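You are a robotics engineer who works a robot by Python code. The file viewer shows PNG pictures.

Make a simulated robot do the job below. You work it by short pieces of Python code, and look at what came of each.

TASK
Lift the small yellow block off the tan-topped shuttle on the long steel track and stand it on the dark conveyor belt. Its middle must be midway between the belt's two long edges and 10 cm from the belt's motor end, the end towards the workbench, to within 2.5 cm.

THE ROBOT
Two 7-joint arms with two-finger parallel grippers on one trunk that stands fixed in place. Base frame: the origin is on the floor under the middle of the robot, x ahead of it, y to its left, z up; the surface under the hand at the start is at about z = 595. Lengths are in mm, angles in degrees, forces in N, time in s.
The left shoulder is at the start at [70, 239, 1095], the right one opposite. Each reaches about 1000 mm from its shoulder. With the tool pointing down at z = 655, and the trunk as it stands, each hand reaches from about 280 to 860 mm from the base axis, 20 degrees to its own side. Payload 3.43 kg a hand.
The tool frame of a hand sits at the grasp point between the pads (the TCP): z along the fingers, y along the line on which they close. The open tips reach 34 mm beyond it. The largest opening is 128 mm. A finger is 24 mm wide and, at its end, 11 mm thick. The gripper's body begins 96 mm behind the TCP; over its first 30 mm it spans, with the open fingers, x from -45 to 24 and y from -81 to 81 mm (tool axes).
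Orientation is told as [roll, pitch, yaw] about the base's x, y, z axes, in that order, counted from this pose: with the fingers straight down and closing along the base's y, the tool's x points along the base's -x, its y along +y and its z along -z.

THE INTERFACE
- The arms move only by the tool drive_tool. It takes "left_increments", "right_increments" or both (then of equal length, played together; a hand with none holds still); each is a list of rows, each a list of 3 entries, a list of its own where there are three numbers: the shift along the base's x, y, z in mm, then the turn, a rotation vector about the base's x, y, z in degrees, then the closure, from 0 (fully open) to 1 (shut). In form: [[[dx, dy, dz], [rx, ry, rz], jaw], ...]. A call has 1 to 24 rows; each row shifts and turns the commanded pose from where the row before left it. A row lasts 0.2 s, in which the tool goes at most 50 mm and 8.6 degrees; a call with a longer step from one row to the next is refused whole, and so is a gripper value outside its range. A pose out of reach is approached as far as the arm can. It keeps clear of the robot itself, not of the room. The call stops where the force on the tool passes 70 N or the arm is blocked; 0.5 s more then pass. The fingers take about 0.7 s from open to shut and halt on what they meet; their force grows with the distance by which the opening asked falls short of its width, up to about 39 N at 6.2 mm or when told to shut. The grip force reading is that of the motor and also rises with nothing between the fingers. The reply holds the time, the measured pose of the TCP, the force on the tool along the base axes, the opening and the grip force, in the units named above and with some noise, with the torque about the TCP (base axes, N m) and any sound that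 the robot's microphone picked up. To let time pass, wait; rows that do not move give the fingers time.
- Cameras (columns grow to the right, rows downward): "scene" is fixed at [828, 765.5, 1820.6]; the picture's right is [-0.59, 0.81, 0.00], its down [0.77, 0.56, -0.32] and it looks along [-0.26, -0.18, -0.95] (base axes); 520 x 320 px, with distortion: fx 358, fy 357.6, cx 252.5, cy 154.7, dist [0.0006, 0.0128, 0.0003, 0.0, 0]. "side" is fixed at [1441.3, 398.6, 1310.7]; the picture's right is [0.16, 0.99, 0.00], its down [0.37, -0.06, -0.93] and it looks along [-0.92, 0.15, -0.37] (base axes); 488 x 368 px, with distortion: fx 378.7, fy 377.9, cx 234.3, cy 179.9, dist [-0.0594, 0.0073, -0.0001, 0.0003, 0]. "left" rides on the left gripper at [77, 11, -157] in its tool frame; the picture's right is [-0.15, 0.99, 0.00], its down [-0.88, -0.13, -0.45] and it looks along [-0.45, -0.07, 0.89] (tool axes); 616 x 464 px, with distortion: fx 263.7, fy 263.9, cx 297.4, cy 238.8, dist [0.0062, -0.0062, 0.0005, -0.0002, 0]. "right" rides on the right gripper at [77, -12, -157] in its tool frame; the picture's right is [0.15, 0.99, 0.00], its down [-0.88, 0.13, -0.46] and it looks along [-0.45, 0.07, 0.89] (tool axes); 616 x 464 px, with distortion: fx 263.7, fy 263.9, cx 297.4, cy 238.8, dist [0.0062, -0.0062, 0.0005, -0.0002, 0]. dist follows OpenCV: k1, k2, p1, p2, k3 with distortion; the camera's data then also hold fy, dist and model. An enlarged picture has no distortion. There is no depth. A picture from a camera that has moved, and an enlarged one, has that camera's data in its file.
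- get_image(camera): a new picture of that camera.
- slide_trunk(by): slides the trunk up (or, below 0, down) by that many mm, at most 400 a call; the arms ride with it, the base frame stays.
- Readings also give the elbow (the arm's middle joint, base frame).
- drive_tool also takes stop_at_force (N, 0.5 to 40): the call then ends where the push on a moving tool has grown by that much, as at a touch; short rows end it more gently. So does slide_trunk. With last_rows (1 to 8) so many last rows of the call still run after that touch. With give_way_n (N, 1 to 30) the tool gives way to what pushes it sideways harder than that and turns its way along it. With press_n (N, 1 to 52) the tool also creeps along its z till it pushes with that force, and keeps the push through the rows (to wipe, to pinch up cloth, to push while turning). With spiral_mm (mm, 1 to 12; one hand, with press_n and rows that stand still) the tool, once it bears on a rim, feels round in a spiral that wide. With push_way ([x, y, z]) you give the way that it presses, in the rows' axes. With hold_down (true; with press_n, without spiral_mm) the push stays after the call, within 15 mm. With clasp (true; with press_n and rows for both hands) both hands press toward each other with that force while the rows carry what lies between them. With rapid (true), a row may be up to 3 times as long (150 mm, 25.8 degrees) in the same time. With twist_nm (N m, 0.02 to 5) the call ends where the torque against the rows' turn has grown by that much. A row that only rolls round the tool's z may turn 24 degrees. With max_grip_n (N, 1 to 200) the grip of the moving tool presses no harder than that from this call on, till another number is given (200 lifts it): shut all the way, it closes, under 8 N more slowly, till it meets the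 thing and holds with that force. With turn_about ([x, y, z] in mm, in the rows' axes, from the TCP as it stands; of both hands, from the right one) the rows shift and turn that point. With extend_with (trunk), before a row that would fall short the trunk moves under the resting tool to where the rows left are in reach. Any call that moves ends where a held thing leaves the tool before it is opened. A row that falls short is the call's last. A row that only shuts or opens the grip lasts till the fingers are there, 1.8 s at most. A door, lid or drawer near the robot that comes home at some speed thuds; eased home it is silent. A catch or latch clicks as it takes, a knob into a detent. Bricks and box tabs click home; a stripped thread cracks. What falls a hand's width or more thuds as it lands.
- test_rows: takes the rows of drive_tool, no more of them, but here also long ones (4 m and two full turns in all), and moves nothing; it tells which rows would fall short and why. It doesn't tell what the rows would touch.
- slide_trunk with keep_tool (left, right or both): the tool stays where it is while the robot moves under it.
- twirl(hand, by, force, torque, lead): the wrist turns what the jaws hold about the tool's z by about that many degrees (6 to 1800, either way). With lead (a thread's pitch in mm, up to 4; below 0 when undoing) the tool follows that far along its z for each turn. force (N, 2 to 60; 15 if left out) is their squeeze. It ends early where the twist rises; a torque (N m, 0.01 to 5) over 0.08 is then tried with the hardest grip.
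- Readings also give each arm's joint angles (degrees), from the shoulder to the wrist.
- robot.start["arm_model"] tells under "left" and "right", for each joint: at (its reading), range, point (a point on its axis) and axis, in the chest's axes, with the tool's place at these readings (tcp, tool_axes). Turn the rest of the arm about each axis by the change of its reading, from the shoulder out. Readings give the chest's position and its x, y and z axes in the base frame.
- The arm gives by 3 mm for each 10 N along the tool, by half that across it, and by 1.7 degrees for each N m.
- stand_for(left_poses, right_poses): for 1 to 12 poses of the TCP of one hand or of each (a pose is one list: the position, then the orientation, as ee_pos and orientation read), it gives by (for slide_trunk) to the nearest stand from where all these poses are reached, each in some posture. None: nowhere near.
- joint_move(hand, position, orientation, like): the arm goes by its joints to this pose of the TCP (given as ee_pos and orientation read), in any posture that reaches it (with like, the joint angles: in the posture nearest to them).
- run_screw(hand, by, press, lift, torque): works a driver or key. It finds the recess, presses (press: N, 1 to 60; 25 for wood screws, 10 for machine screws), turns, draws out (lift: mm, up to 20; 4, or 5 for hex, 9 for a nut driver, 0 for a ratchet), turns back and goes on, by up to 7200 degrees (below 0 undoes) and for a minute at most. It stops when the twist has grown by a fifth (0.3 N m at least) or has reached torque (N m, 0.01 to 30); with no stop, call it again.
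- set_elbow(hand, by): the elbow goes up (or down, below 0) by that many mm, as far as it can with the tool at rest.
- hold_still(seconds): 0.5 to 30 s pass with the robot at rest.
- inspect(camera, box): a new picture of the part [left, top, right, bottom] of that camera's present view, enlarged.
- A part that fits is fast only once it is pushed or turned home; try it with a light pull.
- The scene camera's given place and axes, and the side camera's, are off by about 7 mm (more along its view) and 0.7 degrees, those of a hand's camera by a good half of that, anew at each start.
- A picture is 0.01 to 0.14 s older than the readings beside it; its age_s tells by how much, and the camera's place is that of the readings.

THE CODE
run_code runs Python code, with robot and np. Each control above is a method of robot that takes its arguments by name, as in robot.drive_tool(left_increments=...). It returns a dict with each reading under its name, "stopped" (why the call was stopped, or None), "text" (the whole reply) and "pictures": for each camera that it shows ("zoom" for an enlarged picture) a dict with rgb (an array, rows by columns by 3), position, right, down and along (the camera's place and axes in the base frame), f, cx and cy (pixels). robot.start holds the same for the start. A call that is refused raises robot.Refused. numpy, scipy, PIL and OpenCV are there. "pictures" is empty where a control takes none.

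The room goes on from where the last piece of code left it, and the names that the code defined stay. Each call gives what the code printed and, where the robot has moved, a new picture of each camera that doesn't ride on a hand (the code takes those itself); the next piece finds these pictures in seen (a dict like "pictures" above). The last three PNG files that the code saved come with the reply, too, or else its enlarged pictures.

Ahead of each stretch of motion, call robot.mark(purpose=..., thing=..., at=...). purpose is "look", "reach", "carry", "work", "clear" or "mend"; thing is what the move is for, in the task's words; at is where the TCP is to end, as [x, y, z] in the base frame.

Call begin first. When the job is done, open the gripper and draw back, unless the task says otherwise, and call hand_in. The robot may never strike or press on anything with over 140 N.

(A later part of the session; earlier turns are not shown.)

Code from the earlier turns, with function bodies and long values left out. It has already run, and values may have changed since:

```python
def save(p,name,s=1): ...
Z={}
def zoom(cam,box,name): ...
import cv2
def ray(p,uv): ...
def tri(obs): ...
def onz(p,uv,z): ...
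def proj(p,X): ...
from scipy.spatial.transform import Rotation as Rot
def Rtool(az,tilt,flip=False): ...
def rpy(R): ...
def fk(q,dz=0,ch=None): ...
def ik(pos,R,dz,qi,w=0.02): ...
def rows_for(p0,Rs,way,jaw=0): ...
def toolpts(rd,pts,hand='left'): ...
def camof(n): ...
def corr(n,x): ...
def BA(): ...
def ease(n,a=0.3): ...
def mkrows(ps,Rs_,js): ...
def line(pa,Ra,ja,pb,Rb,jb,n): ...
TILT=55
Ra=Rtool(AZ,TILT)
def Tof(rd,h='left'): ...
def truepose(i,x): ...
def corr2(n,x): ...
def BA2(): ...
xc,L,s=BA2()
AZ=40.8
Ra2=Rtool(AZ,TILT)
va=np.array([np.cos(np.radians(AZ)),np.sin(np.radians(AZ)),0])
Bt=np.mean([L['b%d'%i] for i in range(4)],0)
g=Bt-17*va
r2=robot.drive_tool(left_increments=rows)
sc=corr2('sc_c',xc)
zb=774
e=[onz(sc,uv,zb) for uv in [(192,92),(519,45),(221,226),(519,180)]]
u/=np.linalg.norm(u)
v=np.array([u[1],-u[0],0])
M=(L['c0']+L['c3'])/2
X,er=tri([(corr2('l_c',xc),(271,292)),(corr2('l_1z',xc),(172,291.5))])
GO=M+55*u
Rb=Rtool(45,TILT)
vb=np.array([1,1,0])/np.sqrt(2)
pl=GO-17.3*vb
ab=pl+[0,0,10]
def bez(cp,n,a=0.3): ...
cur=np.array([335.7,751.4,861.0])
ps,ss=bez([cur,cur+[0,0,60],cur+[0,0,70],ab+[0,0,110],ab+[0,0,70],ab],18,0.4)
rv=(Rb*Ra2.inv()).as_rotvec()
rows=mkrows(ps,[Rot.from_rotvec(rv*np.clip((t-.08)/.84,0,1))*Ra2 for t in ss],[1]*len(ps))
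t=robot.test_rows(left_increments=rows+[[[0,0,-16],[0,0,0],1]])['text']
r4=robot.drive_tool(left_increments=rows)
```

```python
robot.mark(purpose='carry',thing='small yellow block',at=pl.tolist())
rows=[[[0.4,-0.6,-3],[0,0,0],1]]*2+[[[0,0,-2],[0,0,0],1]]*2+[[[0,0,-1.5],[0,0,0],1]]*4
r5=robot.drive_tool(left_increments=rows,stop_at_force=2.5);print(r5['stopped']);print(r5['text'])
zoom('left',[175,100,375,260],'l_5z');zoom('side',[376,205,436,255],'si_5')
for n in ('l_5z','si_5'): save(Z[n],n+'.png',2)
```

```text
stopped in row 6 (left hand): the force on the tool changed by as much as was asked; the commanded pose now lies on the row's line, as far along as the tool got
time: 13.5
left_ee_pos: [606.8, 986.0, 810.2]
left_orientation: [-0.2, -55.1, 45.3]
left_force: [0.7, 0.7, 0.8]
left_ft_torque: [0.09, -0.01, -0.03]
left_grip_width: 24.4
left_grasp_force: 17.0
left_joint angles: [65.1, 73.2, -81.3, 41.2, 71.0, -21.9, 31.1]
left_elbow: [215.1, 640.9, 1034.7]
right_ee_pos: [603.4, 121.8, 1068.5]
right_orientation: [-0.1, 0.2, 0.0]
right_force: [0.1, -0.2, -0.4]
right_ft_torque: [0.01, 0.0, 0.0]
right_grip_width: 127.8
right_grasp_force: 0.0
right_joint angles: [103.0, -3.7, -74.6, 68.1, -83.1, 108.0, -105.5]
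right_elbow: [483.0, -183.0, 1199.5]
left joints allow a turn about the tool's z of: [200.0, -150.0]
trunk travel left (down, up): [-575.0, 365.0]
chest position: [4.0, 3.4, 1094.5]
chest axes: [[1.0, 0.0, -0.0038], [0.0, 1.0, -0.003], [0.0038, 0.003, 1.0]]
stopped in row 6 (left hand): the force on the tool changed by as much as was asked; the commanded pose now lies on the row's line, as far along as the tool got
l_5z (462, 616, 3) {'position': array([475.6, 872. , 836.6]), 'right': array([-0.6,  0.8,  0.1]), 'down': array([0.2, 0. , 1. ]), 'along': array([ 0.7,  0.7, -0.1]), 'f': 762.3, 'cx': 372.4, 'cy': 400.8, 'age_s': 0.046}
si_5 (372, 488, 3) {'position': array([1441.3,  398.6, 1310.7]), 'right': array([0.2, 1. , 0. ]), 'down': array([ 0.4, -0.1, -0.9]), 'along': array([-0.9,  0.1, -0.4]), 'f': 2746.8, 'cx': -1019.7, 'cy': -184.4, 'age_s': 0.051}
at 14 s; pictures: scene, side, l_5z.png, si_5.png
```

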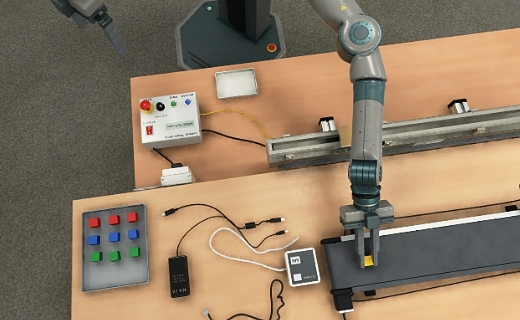

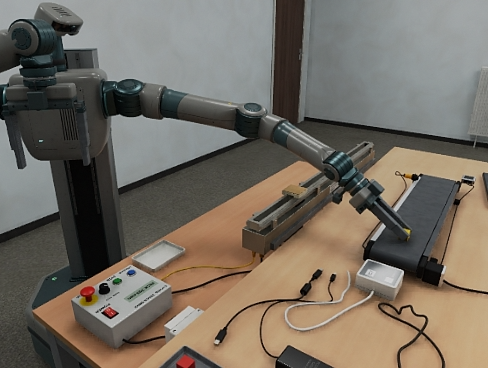

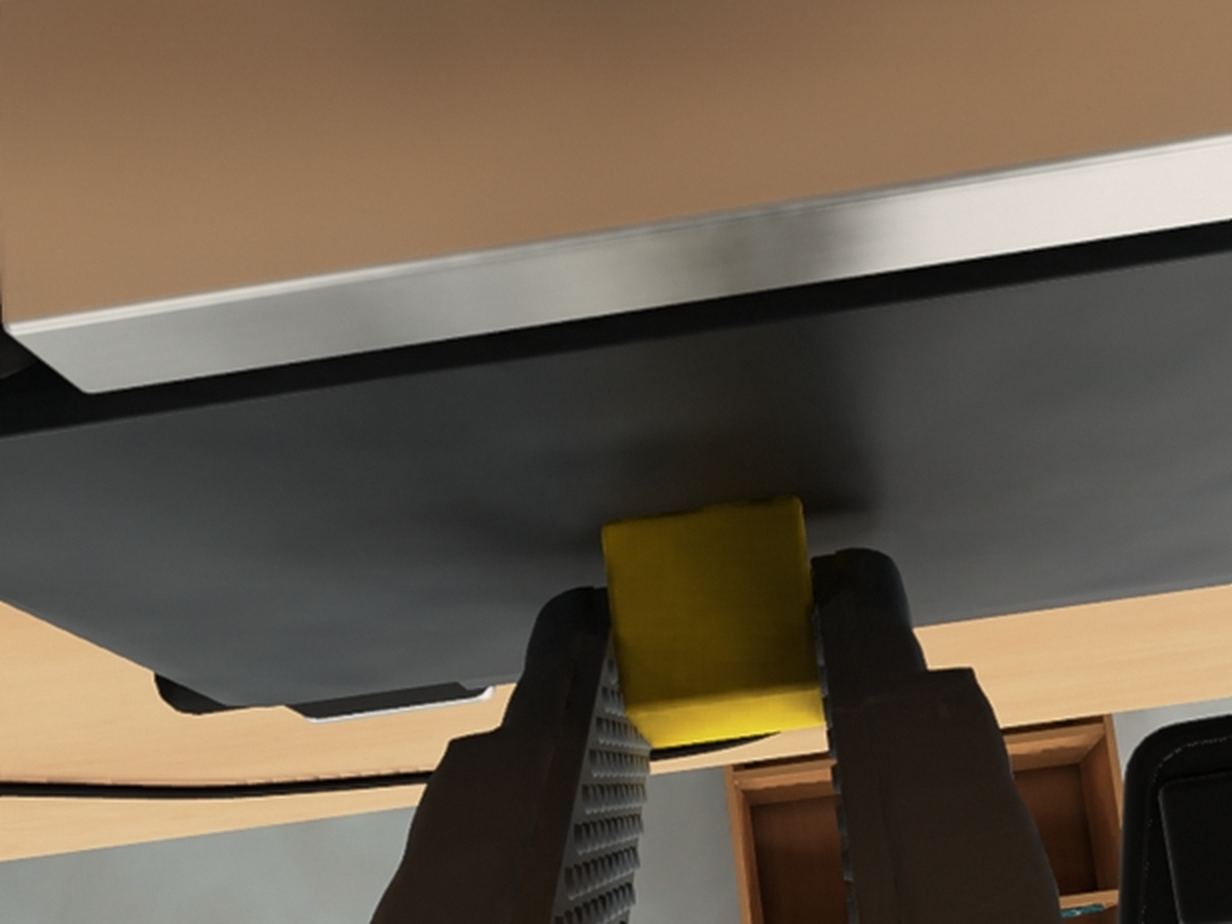

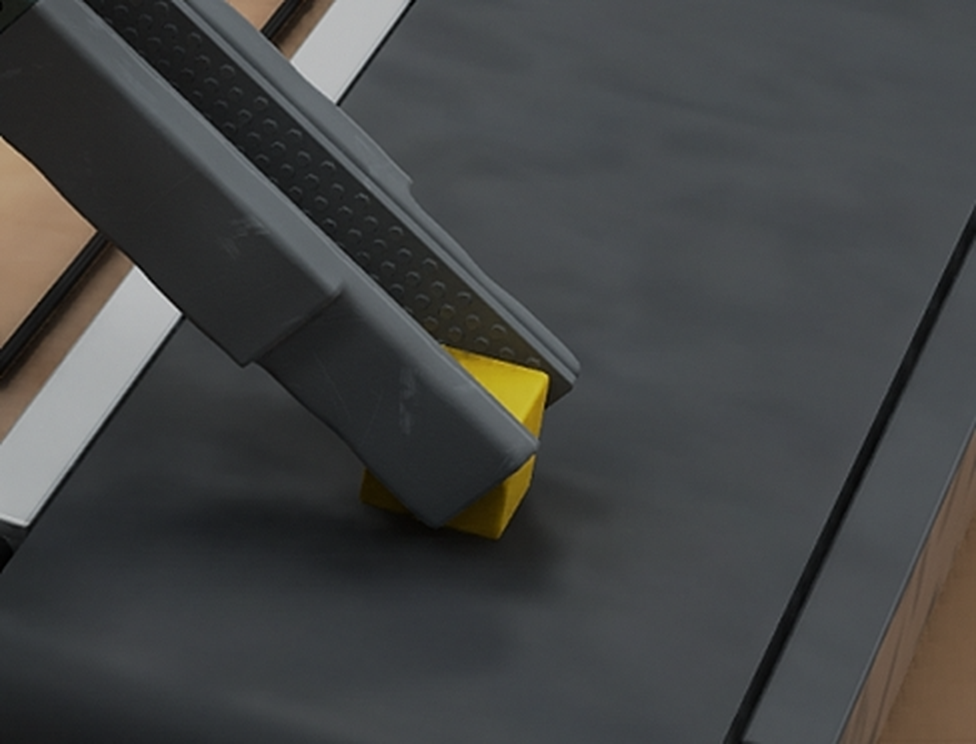

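```python
cur=np.array(r5['left_ee_pos']);end=cur-85*vb+[0,0,115]
rows=[[[0,0,0],[0,0,0],0.55]]+line(cur,Rb,0.55,end,Rb,0.55,7)
t=robot.test_rows(left_increments=rows)['text'];print(t);assert 'every row' in t
robot.mark(purpose='clear',thing='small yellow block',at=end.tolist())
r6=robot.drive_tool(left_increments=rows);print(r6['text'])
zoom('side',[356,195,446,275],'si_6');zoom('scene',[312,228,392,298],'sc_6');zoom('scene',[312,97,392,152],'sc_6s')
for n in ('si_6','sc_6'): save(Z[n],n+'.png',2)
def ycent(p):
    h=cv2.cvtColor(np.asarray(p['rgb']).astype(np.uint8),cv2.COLOR_RGB2HSV)
    m=((h[...,0]>20)&(h[...,0]<35)&(h[...,1]>160)&(h[...,2]>50)).astype(np.uint8)
    n,l,st,c=cv2.connectedComponentsWithStats(m);return c[1+np.argmax(st[1:,4])]
X,er=tri([(corr2(n,xc),ycent(Z[n])) for n in ('si_6','sc_6')])
print('block',X,er,'from belt end',(X-M)@u+47.5,'off the middle',(X-M)@v)
```

```text
rows 7 max step 29.2 0.0
every row is in reach
time: 16.5
left_ee_pos: [546.6, 927.3, 921.6]
left_orientation: [-0.2, -54.9, 45.3]
left_force: [1.1, -0.5, -0.1]
left_ft_torque: [-0.03, 0.01, 0.0]
left_grip_width: 57.1
left_grasp_force: 0.2
left_joint angles: [69.5, 91.4, -75.6, 76.2, 52.4, -39.8, 50.6]
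left_elbow: [94.4, 669.4, 1095.2]
right_ee_pos: [603.4, 121.9, 1068.5]
right_orientation: [-0.1, 0.2, 0.0]
right_force: [-0.1, -0.7, -0.2]
right_ft_torque: [-0.02, 0.02, -0.03]
right_grip_width: 127.8
right_grasp_force: 0.0
right_joint angles: [103.0, -3.7, -74.6, 68.0, -83.1, 108.0, -105.6]
right_elbow: [483.0, -183.0, 1199.5]
left joints allow a turn about the tool's z of: [220.0, -120.0]
trunk travel left (down, up): [-575.0, 365.0]
chest position: [3.6, 3.5, 1094.5]
chest axes: [[1.0, 0.0, -0.0035], [0.0, 1.0, -0.0031], [0.0035, 0.0031, 1.0]]
si_6 (372, 488, 3) {'position': array([1441.3,  398.6, 1310.7]), 'right': array([0.2, 1. , 0. ]), 'down': array([ 0.4, -0.1, -0.9]), 'along': array([-0.9,  0.1, -0.4]), 'f': 1715.7, 'cx': -523.4, 'cy': -69.0, 'age_s': 0.04}
sc_6 (321, 520, 3) {'position': array([ 828. ,  765.5, 1820.6]), 'right': array([-0.6,  0.8,  0. ]), 'down': array([ 0.8,  0.6, -0.3]), 'along': array([-0.3, -0.2, -0.9]), 'f': 1641.5, 'cx': -196.1, 'cy': -336.0, 'age_s': 0.039}
sc_6s (321, 520, 3) {'position': array([ 828. ,  765.5, 1820.6]), 'right': array([-0.6,  0.8,  0. ]), 'down': array([ 0.8,  0.6, -0.3]), 'along': array([-0.3, -0.2, -0.9]), 'f': 2085.0, 'cx': -319.2, 'cy': 336.5, 'age_s': 0.039}
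block [618.8 996.6 789. ] [0.1, 0.1] from belt end 99.77089566765513 off the middle -1.8330432710016438
at 16 s; pictures: scene, side, sc_6s.png, si_6.png, sc_6.png
```

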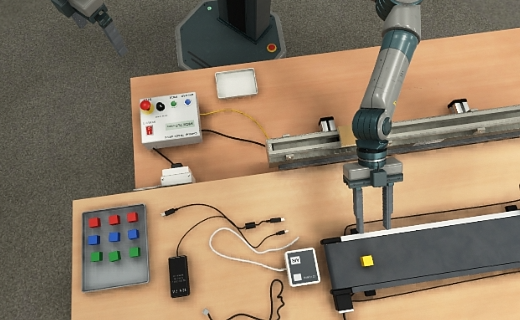

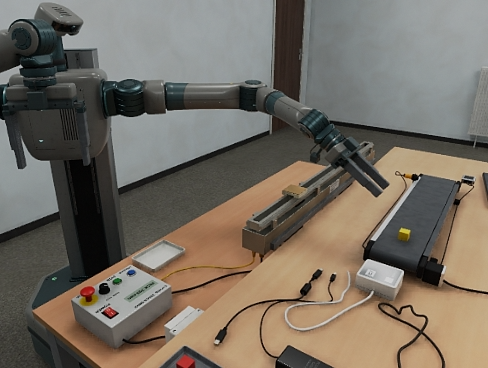

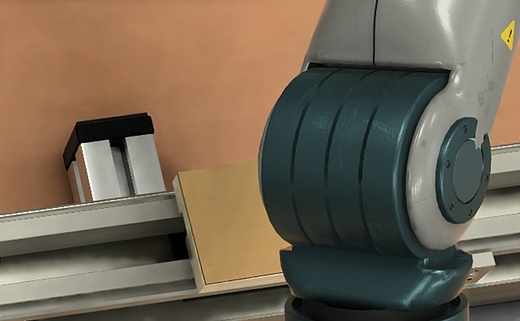

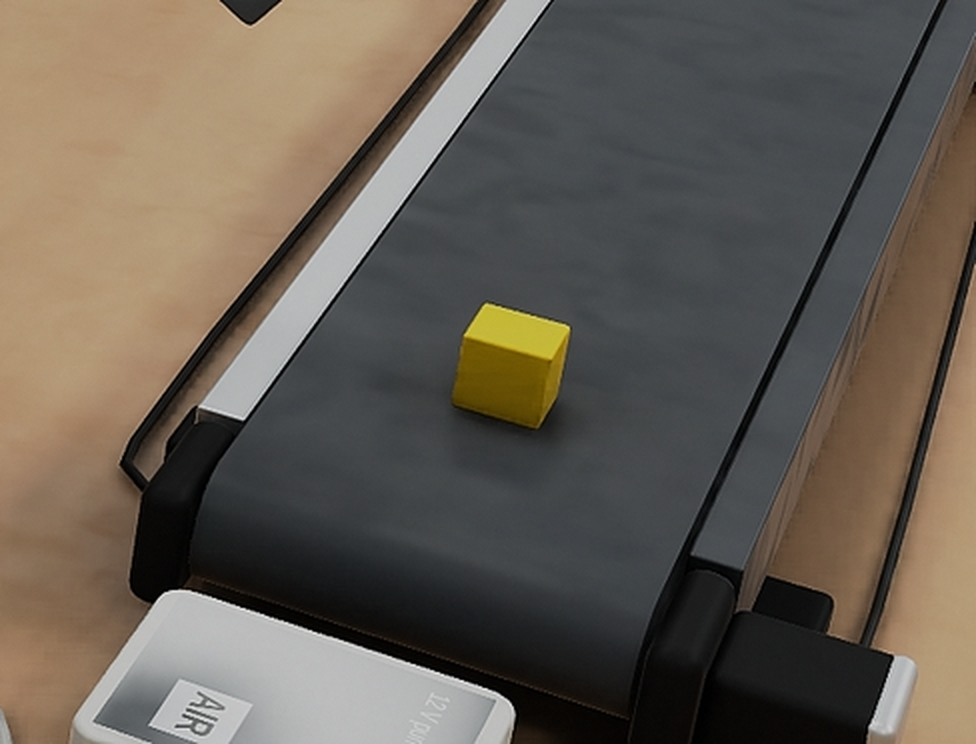

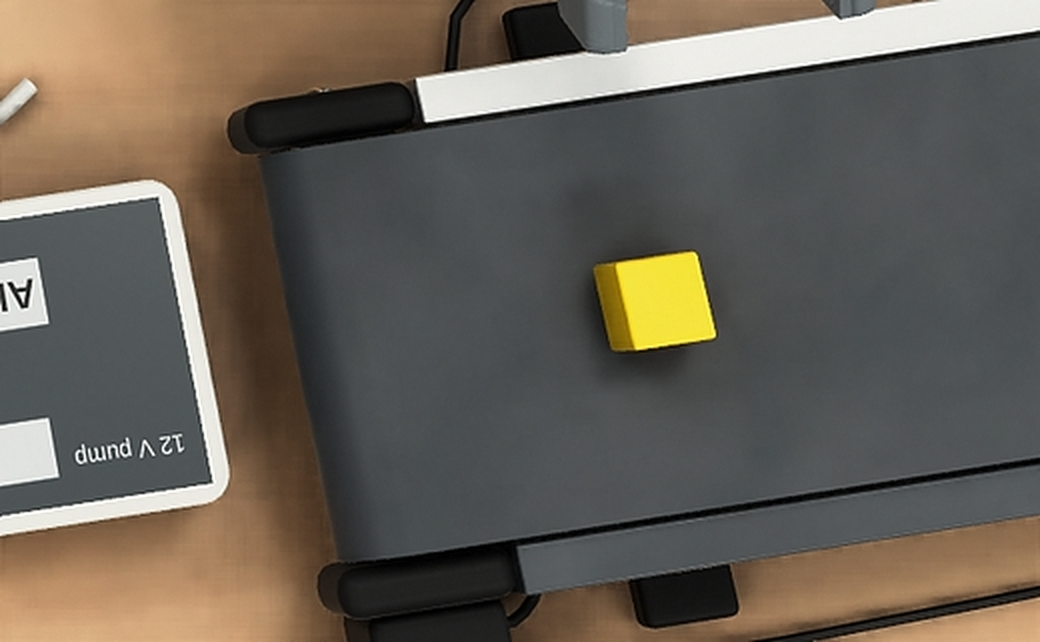

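Request:
hand_in()

```text
Handed in.
```

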